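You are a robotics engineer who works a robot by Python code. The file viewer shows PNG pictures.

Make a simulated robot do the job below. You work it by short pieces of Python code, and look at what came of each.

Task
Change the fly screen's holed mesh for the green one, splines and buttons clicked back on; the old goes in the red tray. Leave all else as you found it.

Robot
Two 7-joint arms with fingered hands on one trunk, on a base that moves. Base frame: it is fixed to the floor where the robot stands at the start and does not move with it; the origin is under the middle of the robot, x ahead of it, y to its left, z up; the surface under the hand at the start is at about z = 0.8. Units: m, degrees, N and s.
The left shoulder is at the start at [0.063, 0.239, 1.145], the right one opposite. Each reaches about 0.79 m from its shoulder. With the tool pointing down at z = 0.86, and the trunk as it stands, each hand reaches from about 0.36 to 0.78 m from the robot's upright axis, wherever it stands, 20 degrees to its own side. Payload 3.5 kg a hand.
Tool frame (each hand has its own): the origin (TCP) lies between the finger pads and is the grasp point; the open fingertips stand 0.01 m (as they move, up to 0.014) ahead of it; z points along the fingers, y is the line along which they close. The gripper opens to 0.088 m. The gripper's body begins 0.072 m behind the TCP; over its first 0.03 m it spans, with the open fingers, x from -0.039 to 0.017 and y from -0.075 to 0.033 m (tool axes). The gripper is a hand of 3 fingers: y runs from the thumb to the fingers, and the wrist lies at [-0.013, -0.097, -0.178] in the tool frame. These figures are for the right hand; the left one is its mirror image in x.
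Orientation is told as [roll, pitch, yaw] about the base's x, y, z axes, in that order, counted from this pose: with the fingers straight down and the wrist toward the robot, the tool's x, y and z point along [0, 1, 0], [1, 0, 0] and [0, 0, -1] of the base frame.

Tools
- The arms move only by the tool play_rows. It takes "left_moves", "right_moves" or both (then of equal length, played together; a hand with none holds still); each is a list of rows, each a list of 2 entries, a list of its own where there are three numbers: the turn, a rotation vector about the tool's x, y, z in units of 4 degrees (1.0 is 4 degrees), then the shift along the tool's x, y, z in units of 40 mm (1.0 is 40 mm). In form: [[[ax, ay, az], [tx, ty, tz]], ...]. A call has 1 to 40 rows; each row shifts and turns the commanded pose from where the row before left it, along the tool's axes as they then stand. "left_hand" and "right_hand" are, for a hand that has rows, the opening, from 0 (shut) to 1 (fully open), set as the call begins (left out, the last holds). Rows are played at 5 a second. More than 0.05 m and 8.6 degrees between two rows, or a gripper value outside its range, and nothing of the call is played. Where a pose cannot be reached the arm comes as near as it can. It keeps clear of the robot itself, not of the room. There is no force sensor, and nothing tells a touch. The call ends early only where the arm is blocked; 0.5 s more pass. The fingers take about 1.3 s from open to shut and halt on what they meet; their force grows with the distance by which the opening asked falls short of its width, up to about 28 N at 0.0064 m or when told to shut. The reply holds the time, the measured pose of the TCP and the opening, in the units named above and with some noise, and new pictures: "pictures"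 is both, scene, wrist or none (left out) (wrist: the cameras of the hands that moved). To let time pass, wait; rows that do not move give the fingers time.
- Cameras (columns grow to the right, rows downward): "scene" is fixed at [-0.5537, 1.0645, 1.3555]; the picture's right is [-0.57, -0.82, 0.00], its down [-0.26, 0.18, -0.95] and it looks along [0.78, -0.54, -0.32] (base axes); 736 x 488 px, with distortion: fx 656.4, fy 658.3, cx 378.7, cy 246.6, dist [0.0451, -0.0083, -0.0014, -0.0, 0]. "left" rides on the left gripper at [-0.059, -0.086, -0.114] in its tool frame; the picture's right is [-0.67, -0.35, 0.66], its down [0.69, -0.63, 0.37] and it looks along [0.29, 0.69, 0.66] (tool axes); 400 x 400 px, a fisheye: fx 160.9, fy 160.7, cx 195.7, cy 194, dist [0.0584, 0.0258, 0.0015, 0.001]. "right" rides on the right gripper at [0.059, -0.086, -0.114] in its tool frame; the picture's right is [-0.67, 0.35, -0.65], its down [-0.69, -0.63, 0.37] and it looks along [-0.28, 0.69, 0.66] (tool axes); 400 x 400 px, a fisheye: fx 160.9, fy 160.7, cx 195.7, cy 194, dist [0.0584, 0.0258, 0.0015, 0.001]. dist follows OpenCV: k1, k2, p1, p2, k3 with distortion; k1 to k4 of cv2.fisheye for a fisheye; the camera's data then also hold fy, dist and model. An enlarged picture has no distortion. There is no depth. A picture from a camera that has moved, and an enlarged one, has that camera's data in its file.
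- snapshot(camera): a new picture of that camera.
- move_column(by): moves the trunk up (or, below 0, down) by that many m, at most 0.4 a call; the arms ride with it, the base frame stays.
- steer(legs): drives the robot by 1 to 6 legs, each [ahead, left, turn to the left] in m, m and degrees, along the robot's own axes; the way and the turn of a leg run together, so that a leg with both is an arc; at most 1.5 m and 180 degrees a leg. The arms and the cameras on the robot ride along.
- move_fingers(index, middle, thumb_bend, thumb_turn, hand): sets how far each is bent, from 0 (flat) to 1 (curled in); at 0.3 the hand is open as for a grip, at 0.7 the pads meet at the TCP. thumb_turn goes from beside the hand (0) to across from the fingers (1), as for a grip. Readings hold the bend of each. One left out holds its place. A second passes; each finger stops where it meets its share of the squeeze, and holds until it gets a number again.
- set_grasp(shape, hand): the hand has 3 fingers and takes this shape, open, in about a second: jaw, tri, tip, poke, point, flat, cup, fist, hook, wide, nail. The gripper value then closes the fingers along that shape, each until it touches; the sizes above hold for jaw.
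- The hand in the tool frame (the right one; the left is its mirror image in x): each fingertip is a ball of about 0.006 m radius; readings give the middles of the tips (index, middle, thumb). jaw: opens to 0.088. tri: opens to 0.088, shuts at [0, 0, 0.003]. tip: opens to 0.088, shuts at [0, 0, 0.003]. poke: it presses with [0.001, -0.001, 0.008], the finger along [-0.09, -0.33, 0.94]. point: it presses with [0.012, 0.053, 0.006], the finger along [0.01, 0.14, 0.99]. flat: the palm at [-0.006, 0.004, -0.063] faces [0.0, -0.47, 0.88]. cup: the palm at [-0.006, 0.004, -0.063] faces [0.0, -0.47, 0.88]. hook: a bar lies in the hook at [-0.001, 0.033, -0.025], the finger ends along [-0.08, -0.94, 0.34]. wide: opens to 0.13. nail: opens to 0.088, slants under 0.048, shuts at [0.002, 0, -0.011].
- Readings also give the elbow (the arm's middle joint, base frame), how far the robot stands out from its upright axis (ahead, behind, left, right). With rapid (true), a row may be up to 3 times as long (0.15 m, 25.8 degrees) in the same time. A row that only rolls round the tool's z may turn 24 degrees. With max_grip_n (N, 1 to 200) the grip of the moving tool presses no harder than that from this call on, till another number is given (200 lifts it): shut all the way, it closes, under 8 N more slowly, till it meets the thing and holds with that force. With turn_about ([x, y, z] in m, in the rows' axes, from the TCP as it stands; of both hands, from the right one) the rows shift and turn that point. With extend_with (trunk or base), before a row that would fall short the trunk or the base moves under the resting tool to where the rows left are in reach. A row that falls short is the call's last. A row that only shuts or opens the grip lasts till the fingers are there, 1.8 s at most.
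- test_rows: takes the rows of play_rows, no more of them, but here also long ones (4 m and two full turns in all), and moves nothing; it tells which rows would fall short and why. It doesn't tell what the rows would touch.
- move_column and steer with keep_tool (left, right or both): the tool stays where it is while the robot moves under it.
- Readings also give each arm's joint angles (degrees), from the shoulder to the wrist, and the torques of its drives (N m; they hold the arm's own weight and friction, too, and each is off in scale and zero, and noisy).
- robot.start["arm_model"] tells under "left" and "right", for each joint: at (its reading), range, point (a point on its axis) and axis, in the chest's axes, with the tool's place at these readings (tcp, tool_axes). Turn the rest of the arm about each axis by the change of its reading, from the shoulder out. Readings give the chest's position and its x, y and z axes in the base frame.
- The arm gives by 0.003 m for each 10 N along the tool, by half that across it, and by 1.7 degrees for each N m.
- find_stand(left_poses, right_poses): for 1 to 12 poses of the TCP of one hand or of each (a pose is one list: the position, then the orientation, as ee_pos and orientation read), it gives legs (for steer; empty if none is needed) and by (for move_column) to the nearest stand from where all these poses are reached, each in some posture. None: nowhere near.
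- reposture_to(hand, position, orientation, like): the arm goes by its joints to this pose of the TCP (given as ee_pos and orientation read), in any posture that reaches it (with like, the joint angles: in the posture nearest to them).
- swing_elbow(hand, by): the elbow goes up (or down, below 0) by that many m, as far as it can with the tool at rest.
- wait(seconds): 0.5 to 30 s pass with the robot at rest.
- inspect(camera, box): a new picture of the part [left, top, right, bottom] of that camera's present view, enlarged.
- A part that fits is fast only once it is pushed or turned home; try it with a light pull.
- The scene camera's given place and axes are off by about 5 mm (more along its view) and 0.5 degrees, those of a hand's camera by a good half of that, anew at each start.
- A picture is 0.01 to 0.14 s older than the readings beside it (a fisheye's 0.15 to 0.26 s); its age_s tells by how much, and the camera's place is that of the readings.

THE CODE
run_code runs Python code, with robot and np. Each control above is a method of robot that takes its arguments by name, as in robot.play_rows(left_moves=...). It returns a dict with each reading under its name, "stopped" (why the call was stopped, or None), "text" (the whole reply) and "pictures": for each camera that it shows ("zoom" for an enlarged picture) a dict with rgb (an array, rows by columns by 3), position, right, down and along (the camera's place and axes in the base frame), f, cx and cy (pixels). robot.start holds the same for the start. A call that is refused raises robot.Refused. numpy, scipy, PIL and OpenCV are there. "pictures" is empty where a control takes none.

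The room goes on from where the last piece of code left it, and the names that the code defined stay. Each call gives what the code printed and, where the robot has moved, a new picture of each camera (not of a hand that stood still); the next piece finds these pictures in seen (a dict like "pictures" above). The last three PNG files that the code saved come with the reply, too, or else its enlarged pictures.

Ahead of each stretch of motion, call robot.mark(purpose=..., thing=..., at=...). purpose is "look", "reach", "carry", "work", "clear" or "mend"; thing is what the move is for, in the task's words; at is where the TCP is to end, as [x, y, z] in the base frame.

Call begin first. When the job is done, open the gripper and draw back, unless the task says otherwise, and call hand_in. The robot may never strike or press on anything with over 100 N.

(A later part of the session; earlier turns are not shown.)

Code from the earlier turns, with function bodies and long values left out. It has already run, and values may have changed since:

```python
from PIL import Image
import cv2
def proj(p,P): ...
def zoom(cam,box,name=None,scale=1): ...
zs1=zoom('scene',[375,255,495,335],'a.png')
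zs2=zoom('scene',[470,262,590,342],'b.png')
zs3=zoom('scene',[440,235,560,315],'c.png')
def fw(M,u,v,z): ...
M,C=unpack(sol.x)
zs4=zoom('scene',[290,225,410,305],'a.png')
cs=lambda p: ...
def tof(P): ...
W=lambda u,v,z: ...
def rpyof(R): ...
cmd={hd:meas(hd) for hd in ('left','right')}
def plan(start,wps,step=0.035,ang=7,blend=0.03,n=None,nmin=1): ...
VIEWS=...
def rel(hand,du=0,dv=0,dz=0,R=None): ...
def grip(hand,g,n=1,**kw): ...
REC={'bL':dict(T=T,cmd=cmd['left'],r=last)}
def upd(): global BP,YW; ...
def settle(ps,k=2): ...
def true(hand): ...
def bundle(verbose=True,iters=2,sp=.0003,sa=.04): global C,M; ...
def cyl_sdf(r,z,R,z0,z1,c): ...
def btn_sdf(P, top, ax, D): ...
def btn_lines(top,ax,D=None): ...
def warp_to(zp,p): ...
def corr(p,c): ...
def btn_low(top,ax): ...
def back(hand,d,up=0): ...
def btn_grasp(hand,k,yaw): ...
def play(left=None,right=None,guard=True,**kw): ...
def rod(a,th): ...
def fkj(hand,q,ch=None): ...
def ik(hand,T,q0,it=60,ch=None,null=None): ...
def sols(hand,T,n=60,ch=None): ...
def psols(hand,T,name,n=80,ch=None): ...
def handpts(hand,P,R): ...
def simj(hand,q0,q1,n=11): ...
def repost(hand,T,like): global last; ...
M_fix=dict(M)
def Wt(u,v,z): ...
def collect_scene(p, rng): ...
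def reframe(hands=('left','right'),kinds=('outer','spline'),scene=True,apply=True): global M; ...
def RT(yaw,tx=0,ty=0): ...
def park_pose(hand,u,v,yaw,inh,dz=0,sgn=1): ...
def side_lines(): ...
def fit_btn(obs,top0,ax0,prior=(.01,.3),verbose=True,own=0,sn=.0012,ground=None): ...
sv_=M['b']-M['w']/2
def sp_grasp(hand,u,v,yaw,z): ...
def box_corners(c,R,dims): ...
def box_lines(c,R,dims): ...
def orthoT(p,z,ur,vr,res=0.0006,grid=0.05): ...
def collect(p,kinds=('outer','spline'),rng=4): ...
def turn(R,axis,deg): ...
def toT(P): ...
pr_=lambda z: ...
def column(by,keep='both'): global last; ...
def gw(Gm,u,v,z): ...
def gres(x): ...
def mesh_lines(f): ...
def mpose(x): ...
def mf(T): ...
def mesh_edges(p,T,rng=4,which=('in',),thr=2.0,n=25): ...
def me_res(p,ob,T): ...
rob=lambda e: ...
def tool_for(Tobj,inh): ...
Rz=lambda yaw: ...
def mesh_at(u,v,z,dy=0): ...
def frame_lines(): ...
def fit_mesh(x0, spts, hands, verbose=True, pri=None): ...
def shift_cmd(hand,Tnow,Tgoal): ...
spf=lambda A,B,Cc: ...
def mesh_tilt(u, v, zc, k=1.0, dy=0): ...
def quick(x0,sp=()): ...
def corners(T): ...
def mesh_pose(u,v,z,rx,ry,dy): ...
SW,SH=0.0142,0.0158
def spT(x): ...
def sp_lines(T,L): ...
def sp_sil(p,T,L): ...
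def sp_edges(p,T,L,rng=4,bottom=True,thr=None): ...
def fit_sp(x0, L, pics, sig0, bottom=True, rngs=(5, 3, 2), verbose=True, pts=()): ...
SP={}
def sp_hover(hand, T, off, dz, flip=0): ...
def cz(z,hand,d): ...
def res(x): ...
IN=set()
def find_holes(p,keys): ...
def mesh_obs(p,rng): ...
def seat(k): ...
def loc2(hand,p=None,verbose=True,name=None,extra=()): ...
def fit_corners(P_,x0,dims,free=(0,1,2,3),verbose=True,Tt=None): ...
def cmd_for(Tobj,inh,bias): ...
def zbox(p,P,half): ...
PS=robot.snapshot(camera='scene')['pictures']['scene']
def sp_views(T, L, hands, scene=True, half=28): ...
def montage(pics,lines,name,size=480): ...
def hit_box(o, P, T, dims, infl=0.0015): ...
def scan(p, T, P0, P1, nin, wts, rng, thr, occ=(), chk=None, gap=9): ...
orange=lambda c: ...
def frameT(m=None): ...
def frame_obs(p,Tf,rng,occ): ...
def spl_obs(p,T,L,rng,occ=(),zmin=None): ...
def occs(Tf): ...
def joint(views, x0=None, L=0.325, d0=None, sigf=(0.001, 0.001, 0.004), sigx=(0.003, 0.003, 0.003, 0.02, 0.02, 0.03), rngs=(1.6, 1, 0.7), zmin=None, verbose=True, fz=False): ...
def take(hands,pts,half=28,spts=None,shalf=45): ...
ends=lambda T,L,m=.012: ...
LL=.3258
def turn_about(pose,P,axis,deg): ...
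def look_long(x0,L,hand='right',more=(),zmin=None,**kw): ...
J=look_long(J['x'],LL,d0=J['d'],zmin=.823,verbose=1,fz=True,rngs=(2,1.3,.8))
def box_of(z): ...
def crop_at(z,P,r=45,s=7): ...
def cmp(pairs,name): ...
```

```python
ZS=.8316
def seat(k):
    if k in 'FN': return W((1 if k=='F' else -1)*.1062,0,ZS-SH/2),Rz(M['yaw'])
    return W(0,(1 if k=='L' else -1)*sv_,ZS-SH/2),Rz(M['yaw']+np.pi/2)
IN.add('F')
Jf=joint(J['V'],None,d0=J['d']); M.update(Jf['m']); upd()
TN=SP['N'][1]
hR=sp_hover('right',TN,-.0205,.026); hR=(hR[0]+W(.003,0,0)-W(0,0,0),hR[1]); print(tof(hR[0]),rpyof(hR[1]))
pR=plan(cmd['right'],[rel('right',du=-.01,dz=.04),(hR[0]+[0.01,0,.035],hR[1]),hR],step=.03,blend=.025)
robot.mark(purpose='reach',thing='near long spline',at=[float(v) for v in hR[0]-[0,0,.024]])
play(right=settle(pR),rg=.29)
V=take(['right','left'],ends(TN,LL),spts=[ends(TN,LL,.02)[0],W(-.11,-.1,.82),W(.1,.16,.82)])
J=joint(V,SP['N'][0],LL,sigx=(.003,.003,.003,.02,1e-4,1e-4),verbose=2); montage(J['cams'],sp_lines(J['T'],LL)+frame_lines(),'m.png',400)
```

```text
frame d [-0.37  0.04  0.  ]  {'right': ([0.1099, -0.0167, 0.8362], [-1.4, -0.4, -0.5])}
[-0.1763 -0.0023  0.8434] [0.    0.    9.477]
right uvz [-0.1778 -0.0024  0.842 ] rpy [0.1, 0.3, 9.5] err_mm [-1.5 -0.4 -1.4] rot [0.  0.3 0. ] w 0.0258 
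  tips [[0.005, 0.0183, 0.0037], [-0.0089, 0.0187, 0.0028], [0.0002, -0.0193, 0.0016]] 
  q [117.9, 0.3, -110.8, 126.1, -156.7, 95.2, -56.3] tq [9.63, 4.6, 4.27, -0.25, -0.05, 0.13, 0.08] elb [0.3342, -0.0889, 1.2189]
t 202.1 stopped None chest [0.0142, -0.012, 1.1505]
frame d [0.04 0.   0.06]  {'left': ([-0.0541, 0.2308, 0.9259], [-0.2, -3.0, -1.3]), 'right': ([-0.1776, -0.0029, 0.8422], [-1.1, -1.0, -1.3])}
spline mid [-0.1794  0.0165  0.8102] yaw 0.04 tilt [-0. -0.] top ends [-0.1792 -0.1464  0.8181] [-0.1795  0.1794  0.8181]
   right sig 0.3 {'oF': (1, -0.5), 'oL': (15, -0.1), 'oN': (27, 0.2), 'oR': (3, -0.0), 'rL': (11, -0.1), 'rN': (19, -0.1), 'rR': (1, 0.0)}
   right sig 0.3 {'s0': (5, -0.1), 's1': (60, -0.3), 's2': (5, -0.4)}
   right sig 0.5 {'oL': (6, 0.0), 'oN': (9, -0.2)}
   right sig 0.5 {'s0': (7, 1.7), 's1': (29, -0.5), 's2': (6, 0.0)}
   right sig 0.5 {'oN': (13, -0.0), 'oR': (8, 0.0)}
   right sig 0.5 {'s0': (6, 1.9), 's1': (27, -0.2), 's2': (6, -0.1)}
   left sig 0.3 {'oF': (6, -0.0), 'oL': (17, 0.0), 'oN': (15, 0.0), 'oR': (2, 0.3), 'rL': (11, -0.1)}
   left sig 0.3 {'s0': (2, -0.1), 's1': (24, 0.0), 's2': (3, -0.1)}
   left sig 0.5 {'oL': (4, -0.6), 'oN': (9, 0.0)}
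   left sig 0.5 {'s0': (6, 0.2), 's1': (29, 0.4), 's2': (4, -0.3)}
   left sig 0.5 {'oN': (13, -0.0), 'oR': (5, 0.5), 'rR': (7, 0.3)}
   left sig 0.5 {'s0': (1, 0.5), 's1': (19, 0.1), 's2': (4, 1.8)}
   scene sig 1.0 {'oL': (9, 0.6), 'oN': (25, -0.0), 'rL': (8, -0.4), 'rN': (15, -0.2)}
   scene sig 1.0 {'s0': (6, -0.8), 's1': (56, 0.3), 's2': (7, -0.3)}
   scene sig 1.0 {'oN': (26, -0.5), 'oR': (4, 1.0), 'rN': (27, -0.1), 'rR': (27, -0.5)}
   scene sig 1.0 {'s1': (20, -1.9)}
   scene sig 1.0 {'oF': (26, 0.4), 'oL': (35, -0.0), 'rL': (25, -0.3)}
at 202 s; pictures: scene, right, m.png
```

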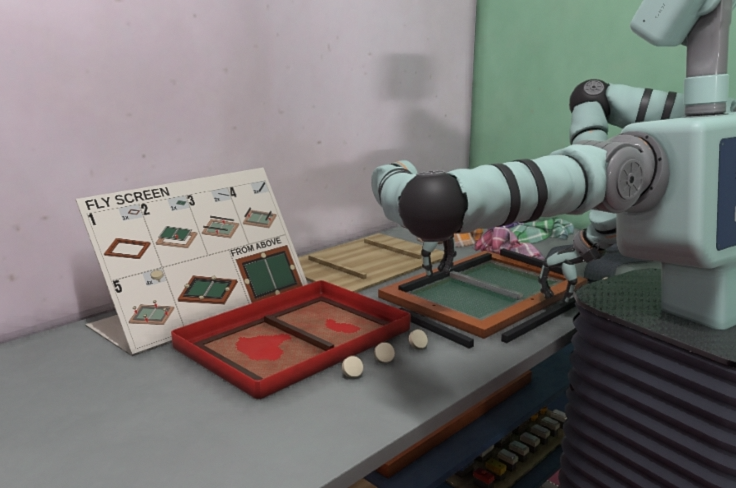

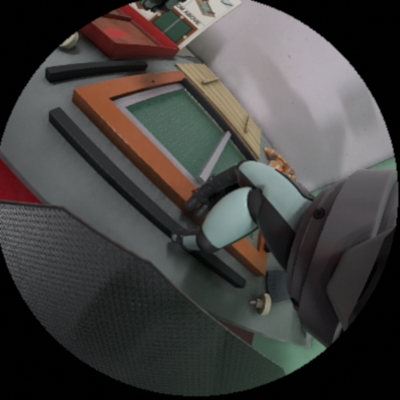

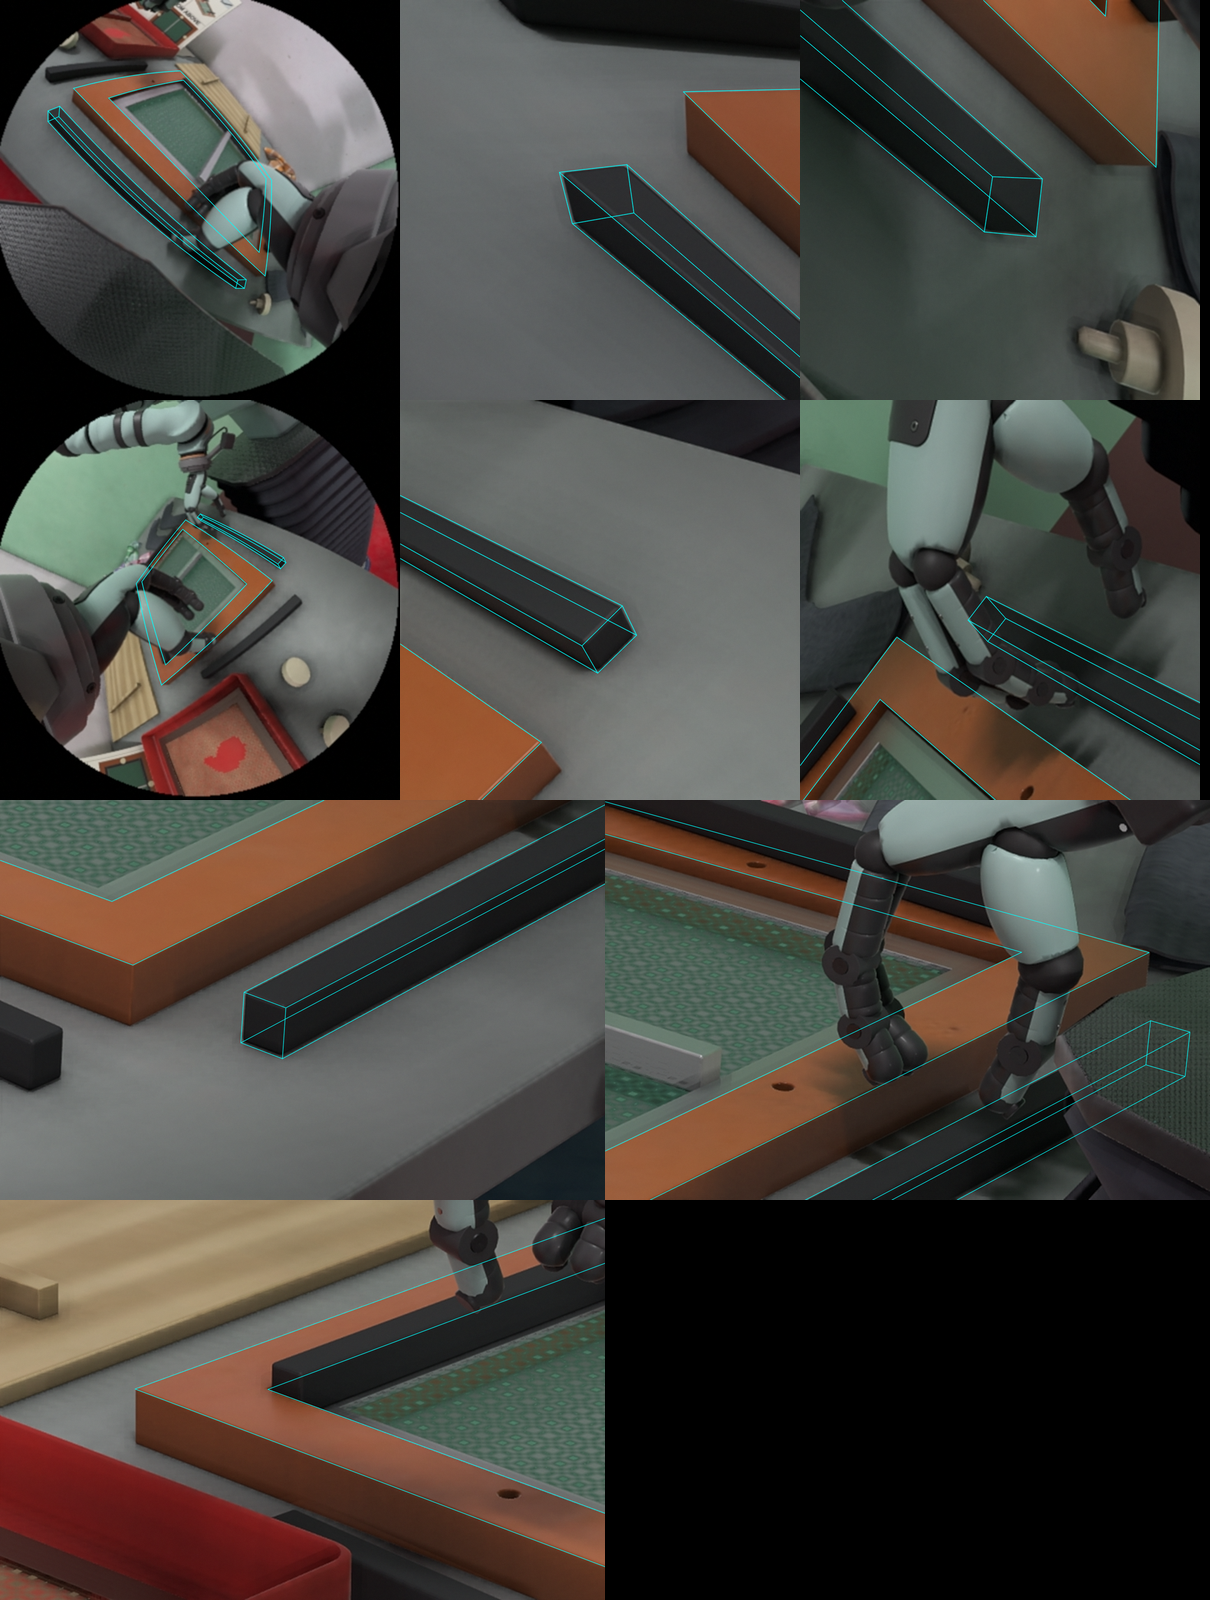

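```python
M.update(J['m']); upd(); TN=J['T']; Tr=J['tool']['right']
# keep a close picture of the right-hand button for later
cR=J['cams'][0][0]; B4=dict(z=cz(zoom('right',zbox(cR,Wt(-.19,-.205,.815),22)),'right',J['d']['right']),zl=cz(zoom('left',zbox(J['cams'][3][0],Wt(-.19,-.205,.815),20)),'left',J['d']['left']))
g0=rel('right',du=-.0018,dz=-.008); g=rel('right',du=-.0018,dz=-.0256)
play(right=settle(plan(cmd['right'],[g0,g],n=5,blend=.004),2))
V=take(['right'],ends(TN,LL),spts=[ends(TN,LL,.02)[0],W(-.11,-.1,.82),W(.1,.16,.82)])
J=joint(V,J['x'],LL,d0={'right':J['d']['right']},sigx=(.0005,.0005,.0005,.002,1e-4,1e-4)); Tr=J['tool']['right']; T=J['T']
print('top middle in tool',np.round(Tr[1].T@(T[0]+T[1]@[0,0,SH/2]-Tr[0])*1000,1))
zoom('right',[150,180,230,260],'zc.png',2)
```

```text
right uvz [-0.1805 -0.0012  0.8175] rpy [0.1, 0.3, 9.5] err_mm [-2.4  0.5 -0.3] rot [0.  0.3 0. ] w 0.0251 
  tips [[0.005, 0.0183, 0.0037], [-0.0094, 0.0179, 0.0041], [0.0002, -0.0193, 0.0016]] 
  q [114.6, -2.3, -114.0, 123.5, -159.8, 95.4, -55.2] tq [9.38, 4.36, 3.84, -0.07, -0.07, 0.34, 0.13] elb [0.3338, -0.0814, 1.1965]
t 203.9 stopped None chest [0.0134, -0.013, 1.1504]
frame d [ 0.    0.06 -0.01]  {'right': ([-0.1795, -0.0024, 0.8163], [-1.3, -0.5, -1.5])}
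spline mid [-0.1795  0.0163  0.8103] yaw 0.03 tilt [-0. -0.] top ends [-0.1794 -0.1466  0.8182] [-0.1796  0.1792  0.8182]
top middle in tool [18.7  0.1 -1.7]
at 204 s; pictures: scene, right, zc.png
```

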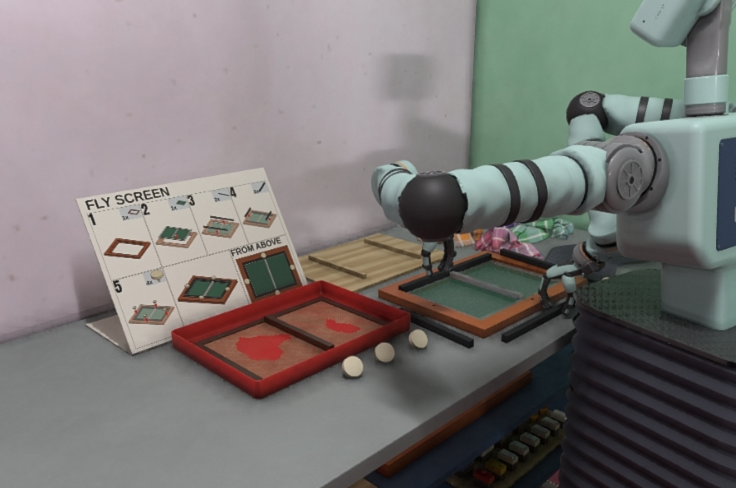

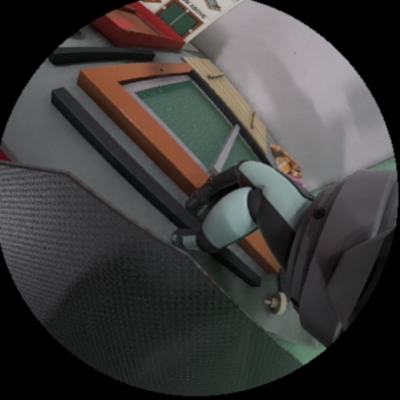

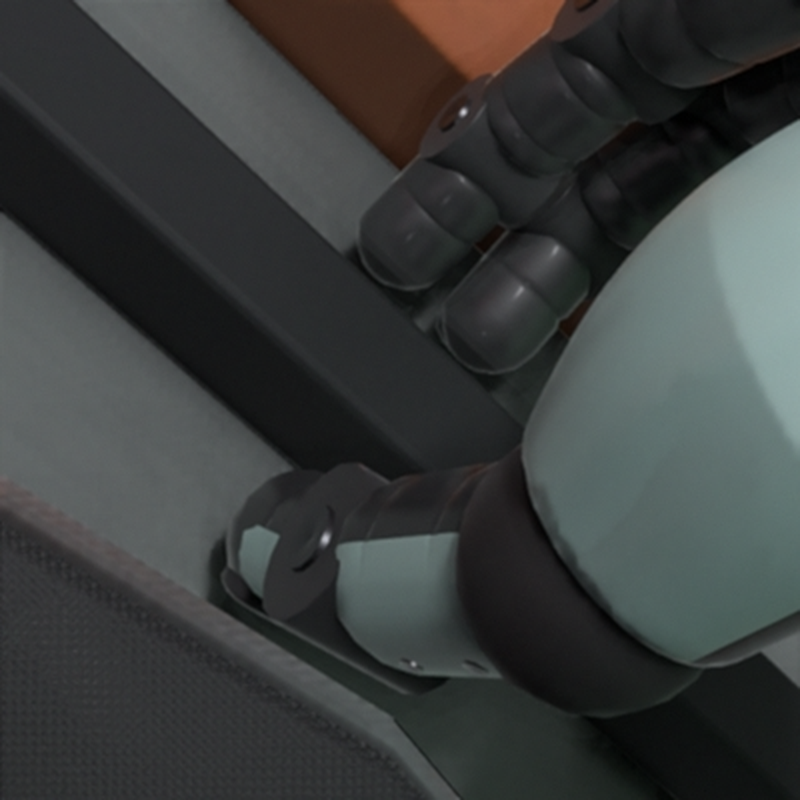

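```python
robot.mark(purpose='carry',thing='near long spline',at=[float(v) for v in W(-.104,-.019,.830)])
grip('right',0.09,1)
inh=(Tr[1].T@(T[0]-Tr[0]),Tr[1].T@T[1]); bias=Tr[0]-cmd['right'][0]
gh=cmd_for((W(-.1015,-.0035,.8405),Rz(M['yaw']+np.radians(-2.5))),inh,bias)
print(tof(gh[0]),rpyof(gh[1]))
ps=plan(cmd['right'],[rel('right',dz=.04),(gh[0]+[0,0,.008],gh[1]),gh],step=.017,blend=.012)
play(right=settle(ps,3))
x0=np.r_[W(-.104,-.004,.839),M['yaw']+np.radians(-1),np.radians(-2.5),0]
def look_sp(x0,L,hands,fpts,spts,name='m.png',size=400,**kw):
    T=spT(x0); V=take(hands,ends(T,L)+list(fpts),spts=spts)
    J=joint(V,x0,L,**kw); J['V']=V; montage(J['cams'],sp_lines(J['T'],L)+frame_lines(),name,size); return J
sN=[W(-.106,.14,.83),W(-.106,-.12,.83),W(.1,.16,.82)]
J=look_sp(x0,LL,['right','left'],[],sN,d0=J['d'],rngs=(3,2,1.2,.8),sigx=(.004,.004,.003,.04,.04,.03),zmin=.823)
```

```text
right uvz [-0.1802 -0.0012  0.8172] rpy [0.0, 0.5, 9.6] err_mm [-2.1  0.5 -0.6] rot [-0.1  0.5  0.1] w 0.0109 
  tips [[0.0082, 0.0091, 0.002], [-0.0089, 0.011, 0.0028], [0.0011, -0.01, 0.0022]] 
  q [114.6, -2.3, -114.0, 123.5, -159.8, 95.4, -55.2] tq [9.55, 3.73, 4.14, 0.01, -0.16, 0.16, 0.14] elb [0.3329, -0.082, 1.1958]
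t 205.2 stopped None chest [0.0137, -0.013, 1.1504]
[-0.101  -0.0219  0.8481] [0.2241 0.2775 7.1307]
right uvz [-0.104  -0.0218  0.8472] rpy [0.1, 0.6, 7.6] err_mm [-3.  -0.4 -0.9] rot [-0.2  0.3  0.5] w 0.0122 
  tips [[0.005, 0.0108, 0.0022], [-0.0087, 0.0095, 0.0027], [0.0011, -0.01, 0.0022]] 
  q [115.4, 11.2, -113.0, 120.4, -154.7, 85.7, -64.4] tq [11.46, 3.85, 4.35, -0.76, -0.16, 0.22, 0.15] elb [0.3535, -0.1425, 1.2232]
t 207.8 stopped None chest [0.0138, -0.0132, 1.1509]
frame d [-0.08  0.06 -0.05]  {'left': ([-0.0543, 0.2304, 0.9262], [-0.2, -3.2, -1.0]), 'right': ([-0.1022, -0.0222, 0.8466], [-1.3, -0.3, -1.5])}
spline mid [-0.1066 -0.0022  0.8387] yaw -2.99 tilt [-2.65  0.53] top ends [-0.1149 -0.1643  0.8541] [-0.098   0.1607  0.839 ]
at 208 s; pictures: scene, right, m.png
```

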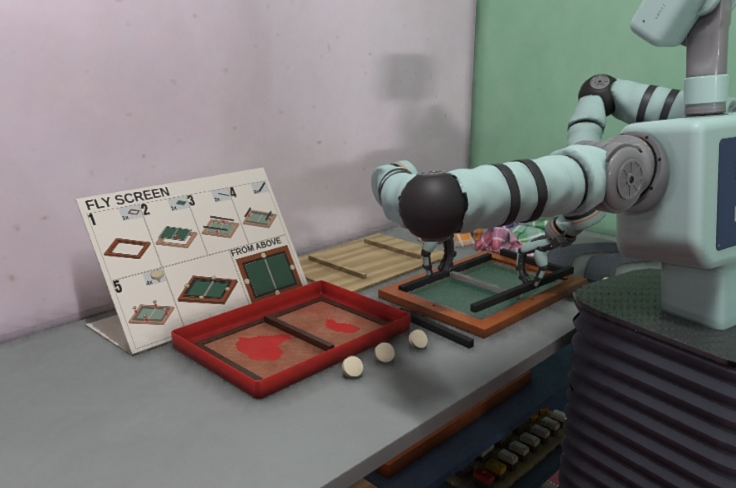

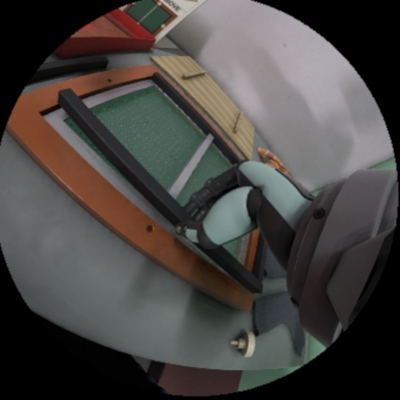

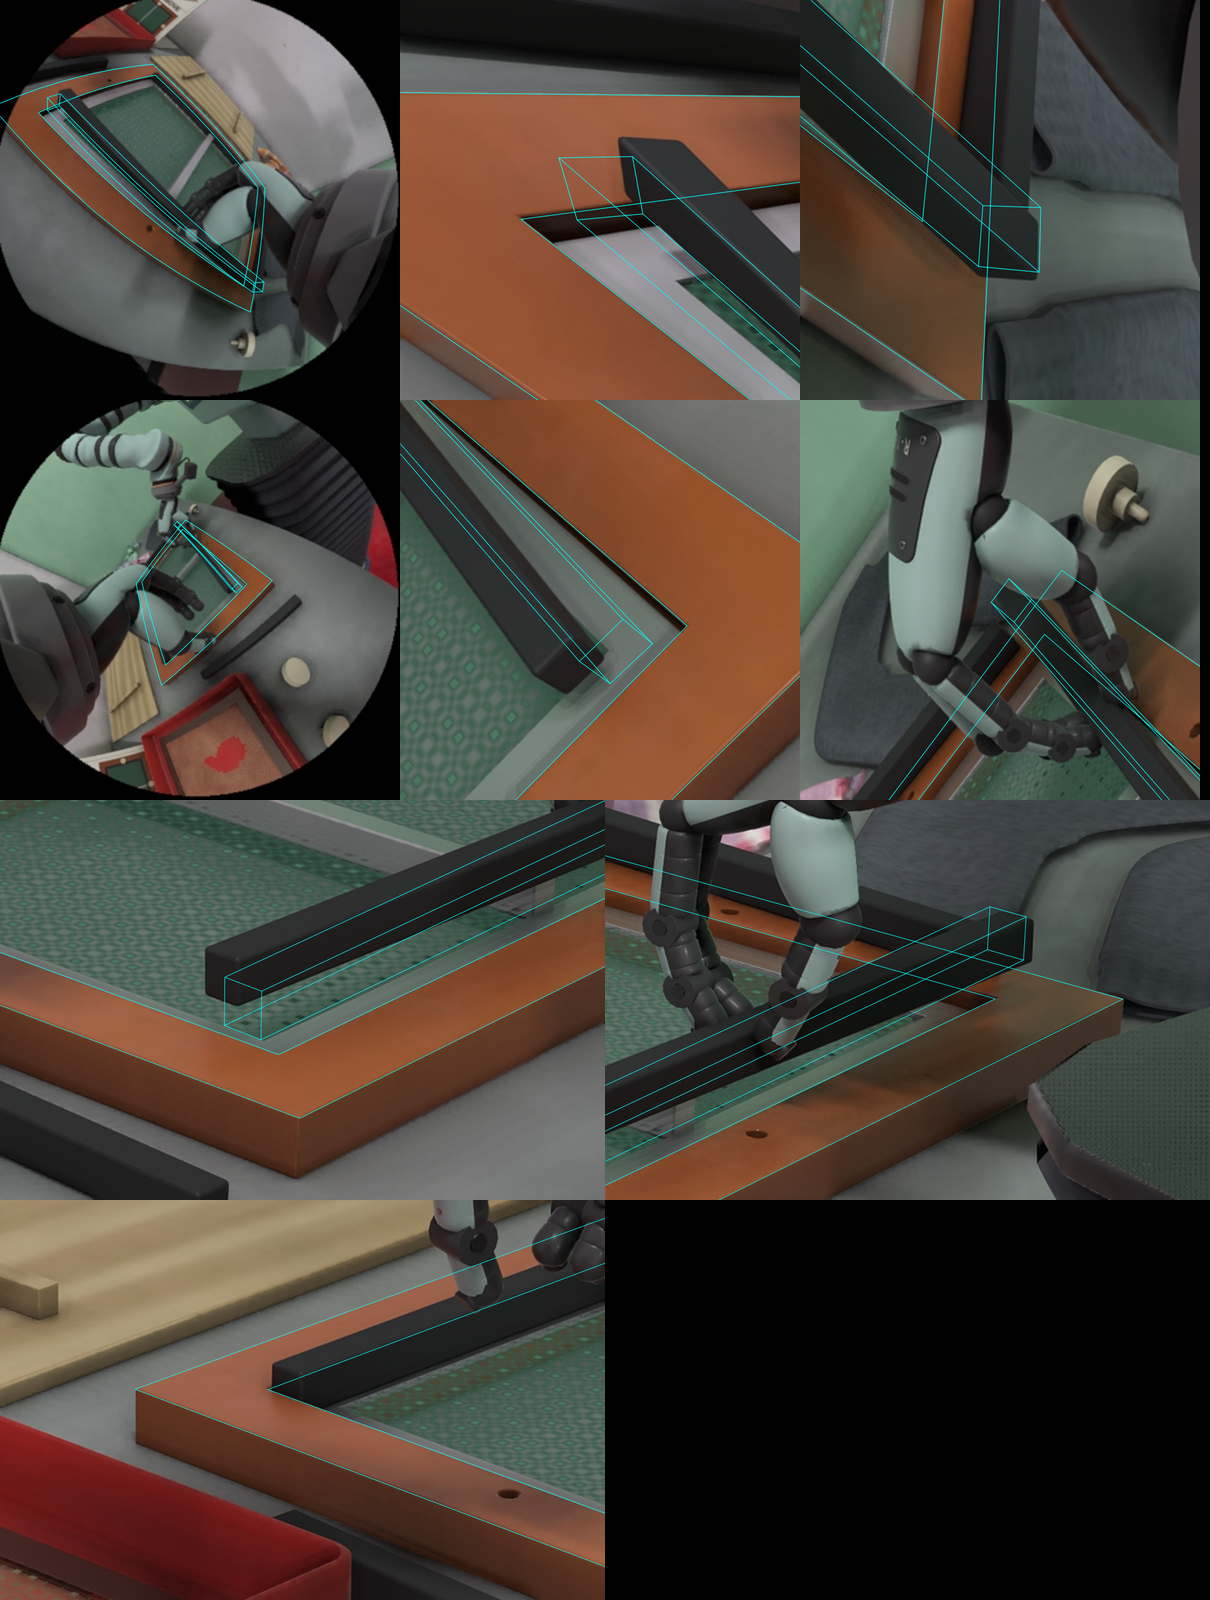

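```python
def coarse(cams,x0,L,pivot,yaws=np.arange(-9,9.1,.75),tilts=np.arange(-5,5.1,.75)):
    T0=spT(x0); pl_=T0[1].T@(pivot-T0[0]); t=np.r_[np.linspace(-.485,-.2,10),np.linspace(.2,.485,10)]*L
    Pl=np.array([[a,y,b] for y in t for a,b in ((0,0),(.0045,.0055),(-.0045,.0055),(.0045,-.003),(-.0045,-.003))])
    ims=[(p_,np.clip(cv2.GaussianBlur(p_['rgb'].max(2).astype(float),(0,0),1)-52,0,30)) for p_,_ in cams]; best=None
    for dy in yaws:
        for dt in tilts:
            x=np.array(x0,float); x[3]+=np.radians(dy); x[4]+=np.radians(dt); R=spT(x)[1]; x[:3]=pivot-R@pl_; P=x[:3]+Pl@R.T; s=[]
            for p_,im in ims:
                uv=proj(p_,P); ok=(uv[:,0]>0)&(uv[:,0]<im.shape[1]-1)&(uv[:,1]>0)&(uv[:,1]<im.shape[0]-1)&((P-p_['position'])@p_['along']>.02)
                if ok.sum()>4: s.append(im[uv[ok,1].astype(int),uv[ok,0].astype(int)].mean())
            sc=np.mean(s)+.01*(abs(dy)+abs(dt))
            if best is None or sc<best[0]: best=(sc,x,dy,dt)
    print('coarse',np.round(best[0],1),best[2:]); return best[1]
def look_sp(x0,L,hands,fpts,spts,name='m.png',size=400,pivot=None,V=None,d0=None,**kw):
    T=spT(x0); V=V or take(hands,ends(T,L)+list(fpts),spts=spts)
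    if pivot is not None: x0=coarse([(cs(p) if c=='scene' else corr(p,C[c]+(d0 or {}).get(c,0)),0) for c,p in V],x0,L,pivot)
    J=joint(V,x0,L,d0=d0,**kw); J['V']=V; montage(J['cams'],sp_lines(J['T'],L)+frame_lines(),name,size); return J
x0=np.r_[W(-.103,-.003,.839),M['yaw']+np.radians(-3),np.radians(-2),0]
J=look_sp(x0,LL,None,[],sN,V=J['V'],d0=J['d'],pivot=W(-.1045,-.022,.84),rngs=(2.5,1.5,1,.8),sigx=(.004,.004,.003,.04,.04,.03),zmin=.823)
```

```text
coarse 0.1 (np.float64(-1.5), np.float64(0.25))
frame d [-0.1   0.04 -0.04]  {'left': ([-0.0541, 0.2308, 0.9268], [-0.1, -2.8, -0.4]), 'right': ([-0.1025, -0.0222, 0.8466], [-1.6, -0.4, -1.4])}
spline mid [-0.1029 -0.0037  0.8416] yaw -5.24 tilt [-1.38  1.65] top ends [-0.1175 -0.1657  0.8534] [-0.0878  0.1587  0.8456]
at 208 s; pictures: m.png
```

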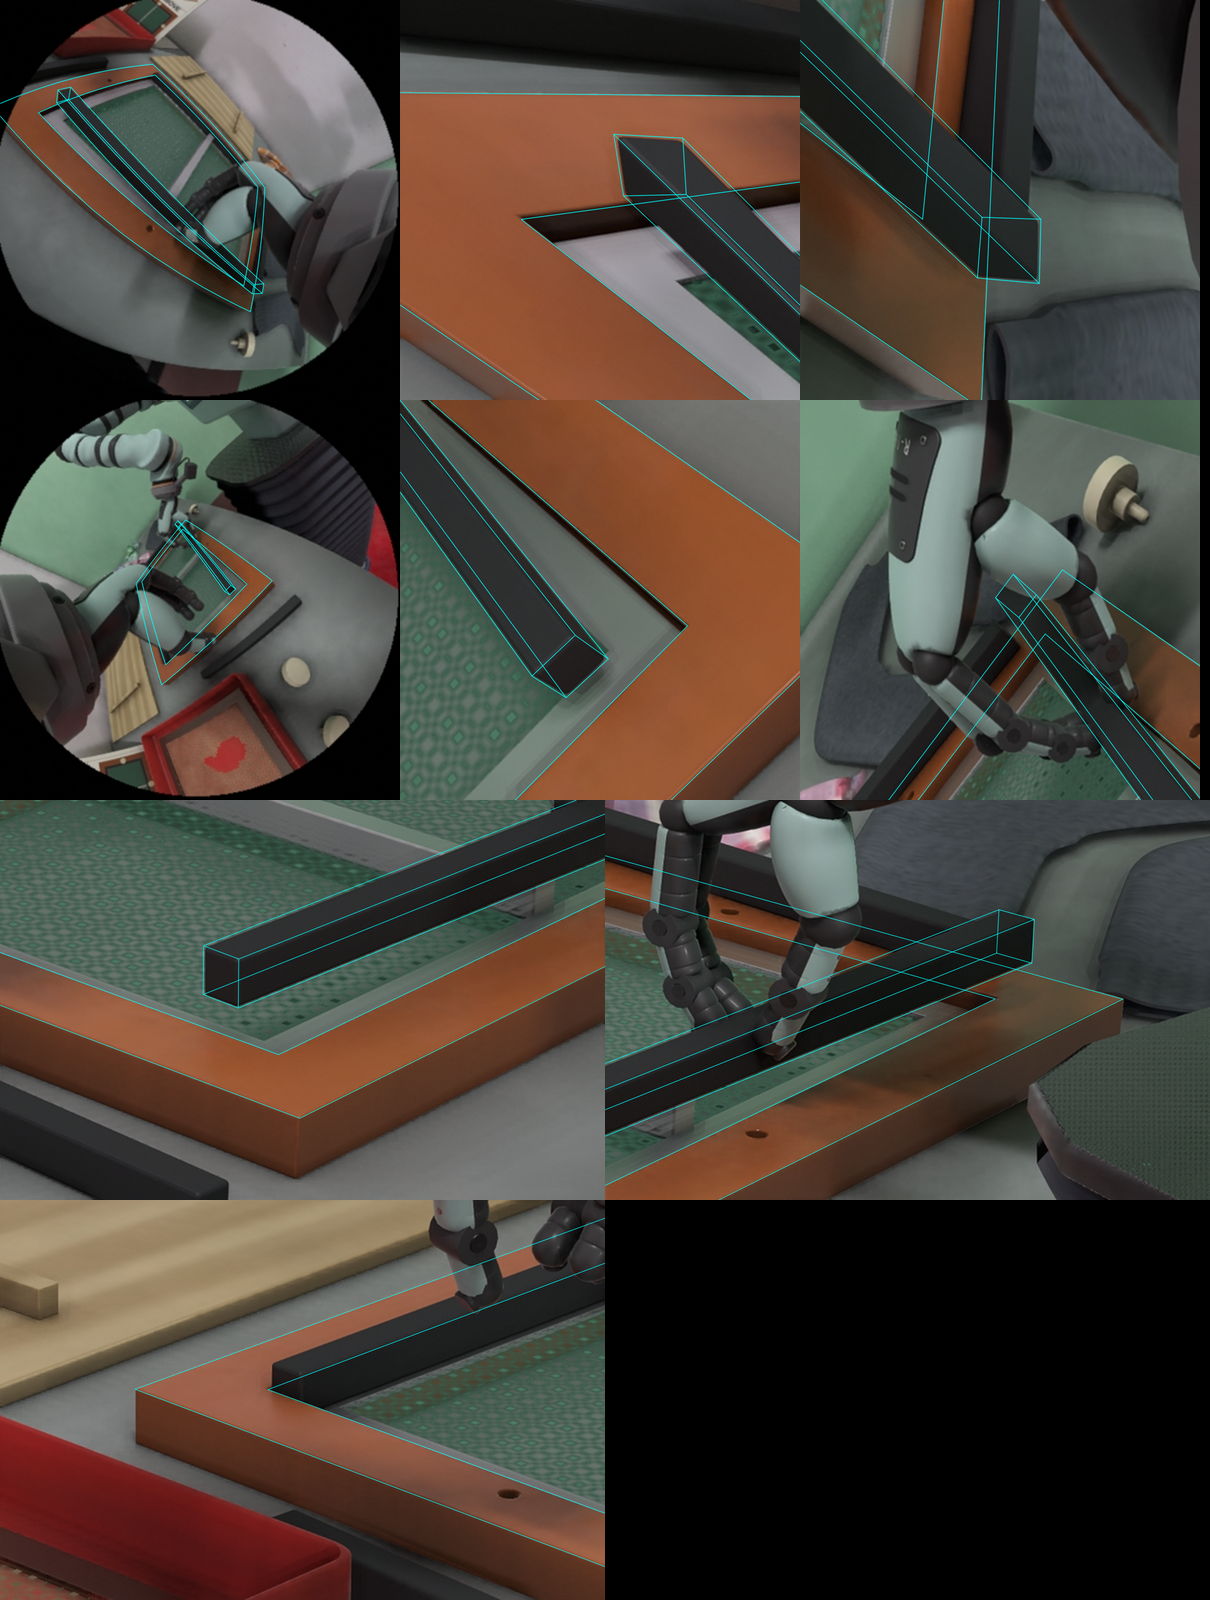

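```python
M.update(J['m']); upd()
def sp_pose(u,v,z,yaw,tilt,roll=0): return spT(np.r_[W(u,v,z),M['yaw']+np.radians(yaw),np.radians(tilt),np.radians(roll)])
g1=shift_cmd('right',J['T'],sp_pose(-.1052,-.003,.8352,-4.2,-2.9,1.2)); g2=shift_cmd('right',J['T'],sp_pose(-.1059,.0003,.8347,.7,-2.9,.8))
print(rpyof(g1[1]),rpyof(g2[1]))
ps=plan(cmd['right'],[g1],n=4)+plan(g1,[g2],n=5)
play(right=settle(ps,3))
x0=np.r_[W(-.1059,.0003,.8347),M['yaw'],np.radians(-2.9),0]
J=look_sp(x0,LL,['right','left'],[],sN,d0=J['d'],pivot=W(-.1059,-.019,.8355),rngs=(2,1.5,1,.8),sigx=(.004,.004,.003,.04,.04,.03),zmin=.823)
```

```text
[-1.3204 -0.0926  8.1936] [-1.3412 -0.4919 13.1039]
right uvz [-0.1022 -0.0181  0.8405] rpy [-1.3, -0.2, 12.9] err_mm [-0.1 -0.5 -1.2] rot [-0.   0.3 -0.2] w 0.0122 
  tips [[0.005, 0.0108, 0.0022], [-0.0087, 0.0095, 0.0027], [0.0011, -0.01, 0.0022]] 
  q [115.8, 9.8, -114.5, 119.8, -156.6, 83.5, -66.4] tq [11.48, 3.71, 5.14, -0.92, -0.4, 0.0, 0.17] elb [0.3526, -0.1342, 1.2237]
t 210.3 stopped None chest [0.0138, -0.0134, 1.1509]
coarse 0.8 (np.float64(0.0), np.float64(-1.25))
frame d [-0.04  0.01 -0.04]  {'left': ([-0.0544, 0.2301, 0.9256], [-0.1, -3.5, -1.7]), 'right': ([-0.1023, -0.0178, 0.8403], [-0.2, -0.2, -1.4])}
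spline mid [-0.1055  0.0005  0.8352] yaw 0.19 tilt [-3.19  2.3 ] top ends [-0.1044 -0.1617  0.8521] [-0.1059  0.1636  0.834 ]
at 210 s; pictures: scene, right, m.png
```

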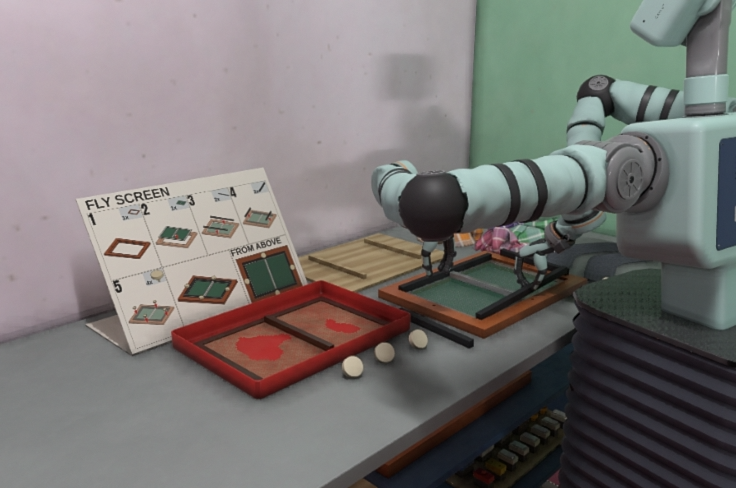

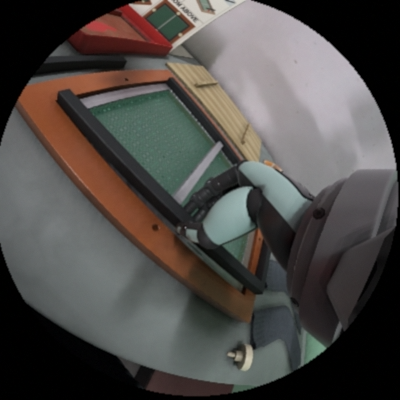

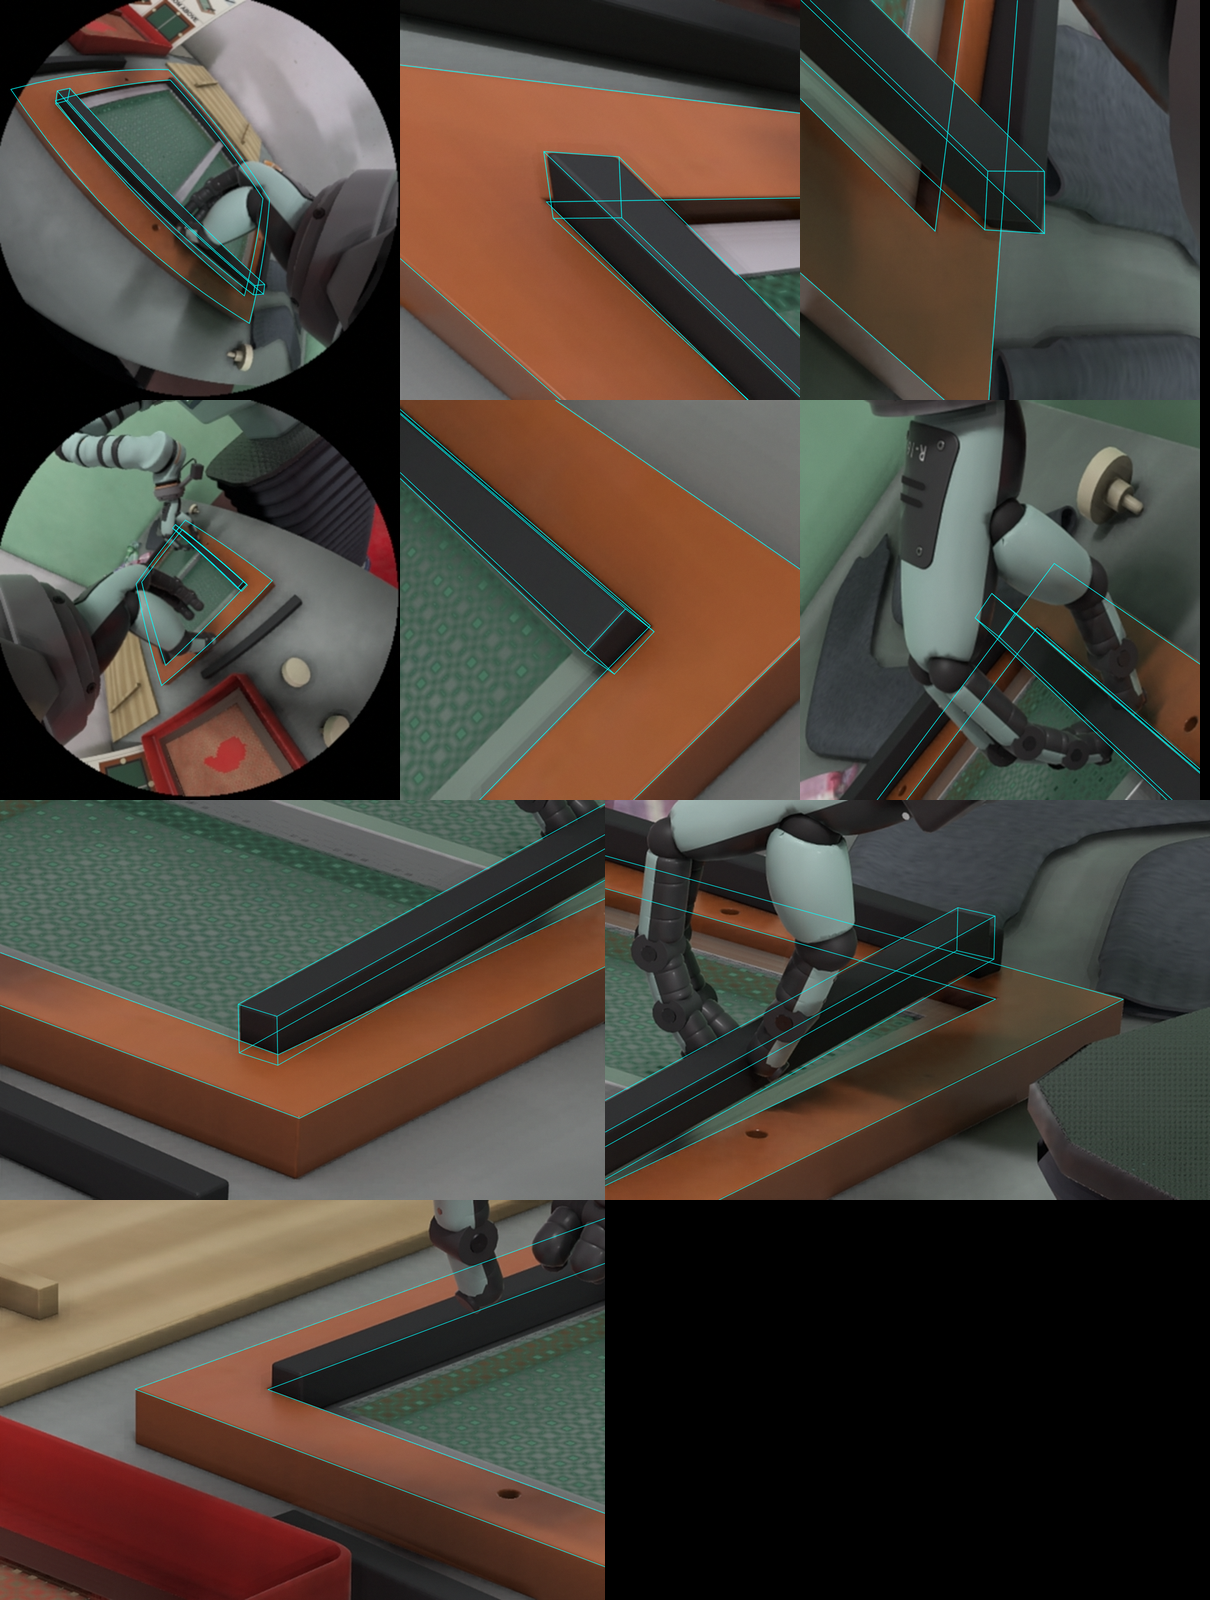

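```python
M.update(J['m']); upd()
g=shift_cmd('right',J['T'],sp_pose(-.1060,.0002,.8244,.1,-1.9,2.0))
play(right=settle(plan(cmd['right'],[g],n=5),2))
x0=np.r_[W(-.106,0,.8245),M['yaw'],0,0]
J=look_sp(x0,LL,['right','left'],[],sN,d0=J['d'],pivot=W(-.1059,-.019,.8245),rngs=(2,1.5,1,.8),sigx=(.004,.004,.003,.04,.04,.03),zmin=.823,size=300)
```

```text
right uvz [-0.104  -0.0178  0.8302] rpy [-0.1, -1.0, 12.9] err_mm [-1.3  0.  -0.4] rot [ 0.  -0.1 -0.1] w 0.0123 
  tips [[0.005, 0.0108, 0.0022], [-0.0087, 0.01, 0.0031], [-0.0006, -0.0116, 0.001]] 
  q [114.2, 9.0, -116.0, 119.5, -160.1, 84.0, -64.0] tq [11.22, 3.9, 4.16, -0.8, -0.29, 0.09, 0.12] elb [0.3542, -0.1329, 1.214]
t 211.8 stopped None chest [0.0147, -0.0138, 1.1505]
coarse 0.2 (np.float64(0.0), np.float64(-0.5))
frame d [ 0.03  0.35 -0.03]  {'left': ([-0.055, 0.2301, 0.9257], [-0.5, -3.2, -1.5]), 'right': ([-0.1031, -0.0186, 0.8295], [-0.4, -0.2, -1.0])}
spline mid [-0.1056  0.0003  0.8247] yaw 0.46 tilt [0.   0.46] top ends [-0.1043 -0.1626  0.8326] [-0.1069  0.1632  0.8327]
at 212 s; pictures: scene, right, m.png
```

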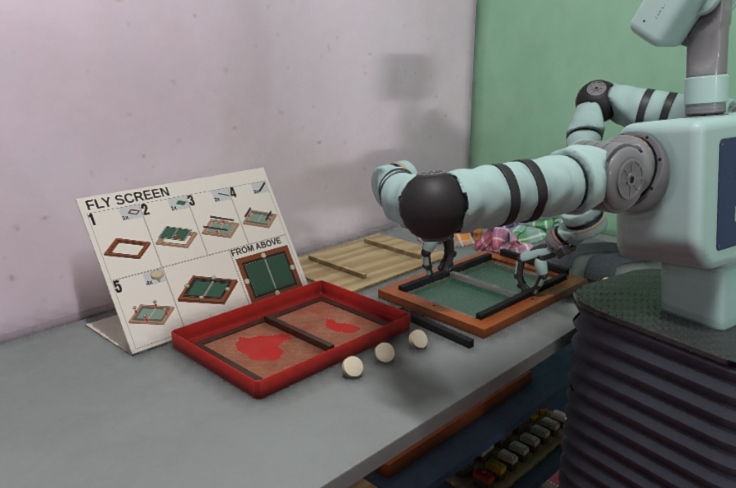

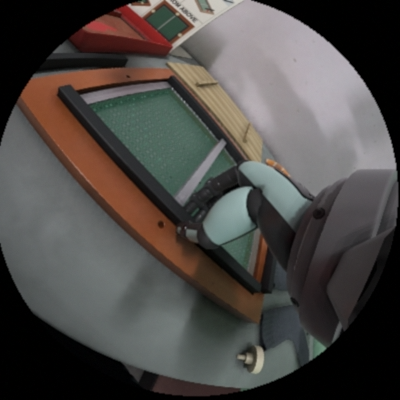

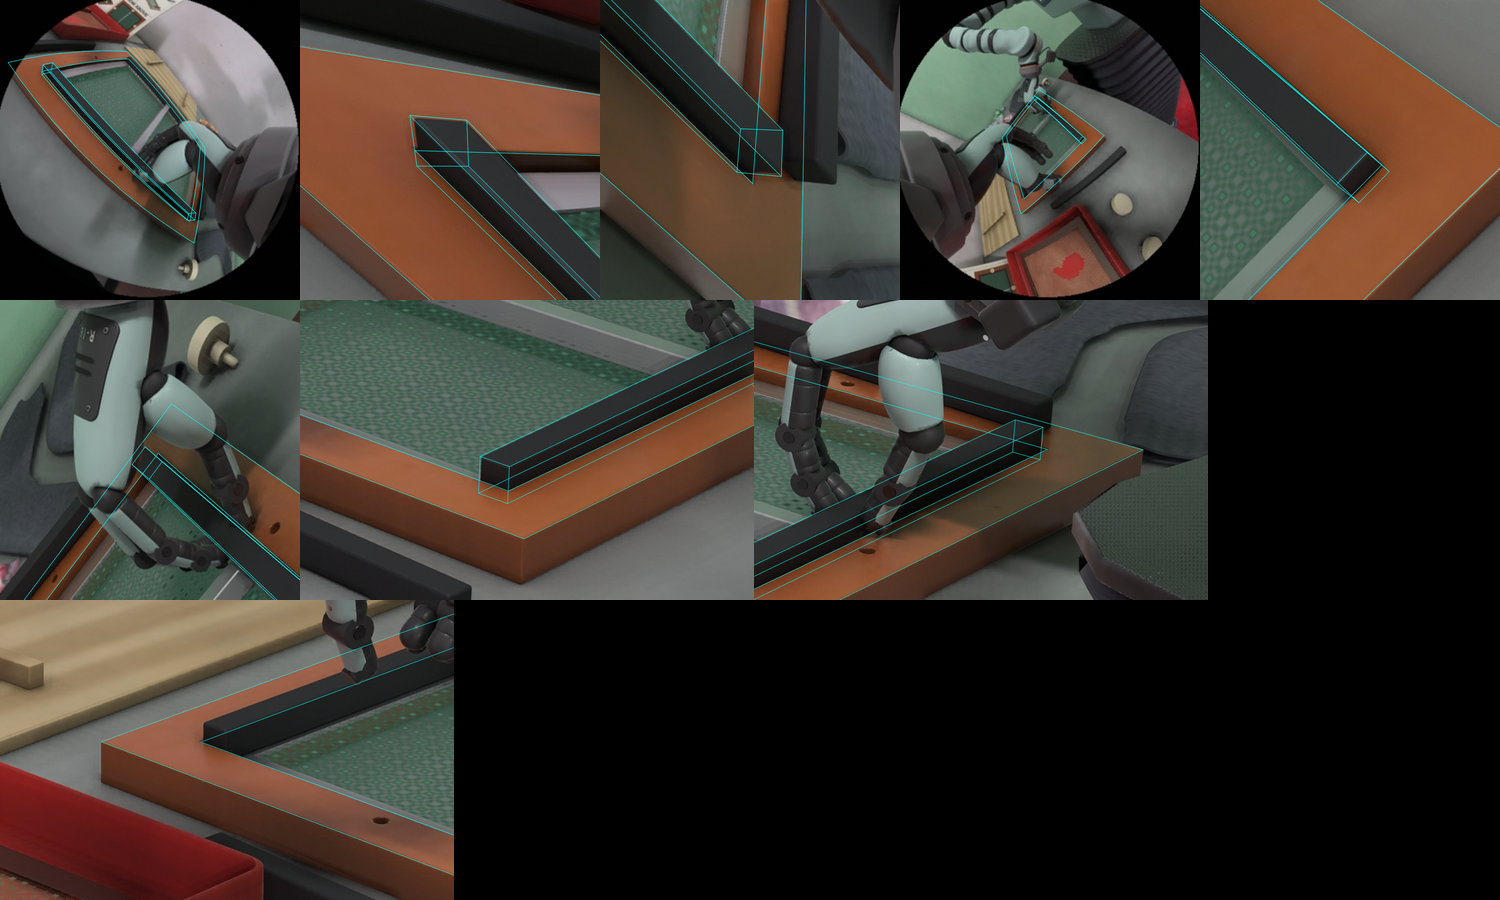

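```python
M.update(J['m']); upd()
robot.mark(purpose='work',thing='near long spline, pressed home',at=[float(v) for v in W(-.1035,-.0186,.828)])
g1=turn_about(rel('right',du=-.0006,dz=-.0005),J['T'][0],[0,0,1],-.9); g2=(g1[0]-[0,0,.0058],g1[1])
play(right=settle([g1]+plan(g1,[g2],n=3),2))
x0=np.r_[W(-.106,0,.824),M['yaw'],0,0]
J=look_sp(x0,LL,['right','left'],[],sN,d0=J['d'],rngs=(1.5,1,.8),sigx=(.004,.004,.003,.04,.04,.03),zmin=.823,size=300)
cmp([(zs1,[375,255,495,335],(-.106,.155,.826)),(zs2,[470,262,590,342],(-.106,-.155,.826))],'a.png')
```

```text
right uvz [-0.1061 -0.018   0.8297] rpy [0.2, -0.8, 12.5] err_mm [-2.6  0.1  5.4] rot [0.3 0.1 0.4] w 0.0128 
  tips [[0.0037, 0.0113, 0.0026], [-0.0086, 0.0113, 0.0029], [0.0002, -0.0099, 0.0011]] 
  q [113.8, 9.0, -116.0, 119.3, -160.0, 83.9, -63.7] tq [6.97, 2.3, 1.87, -0.51, 0.37, -0.48, 0.02] elb [0.3594, -0.133, 1.2134]
t 213.1 stopped None chest [0.0117, -0.0127, 1.1514]
frame d [0.03 0.02 0.02]  {'left': ([-0.0557, 0.2303, 0.9264], [-1.4, -3.1, -0.9]), 'right': ([-0.1048, -0.0189, 0.8285], [-1.1, -0.6, 4.2])}
spline mid [-0.1065 -0.      0.8235] yaw 0.14 tilt [ 0.04 -0.21] top ends [-0.1061 -0.1629  0.8313] [-0.1069  0.1629  0.8315]
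at 213 s; pictures: scene, m.png, a.png
```

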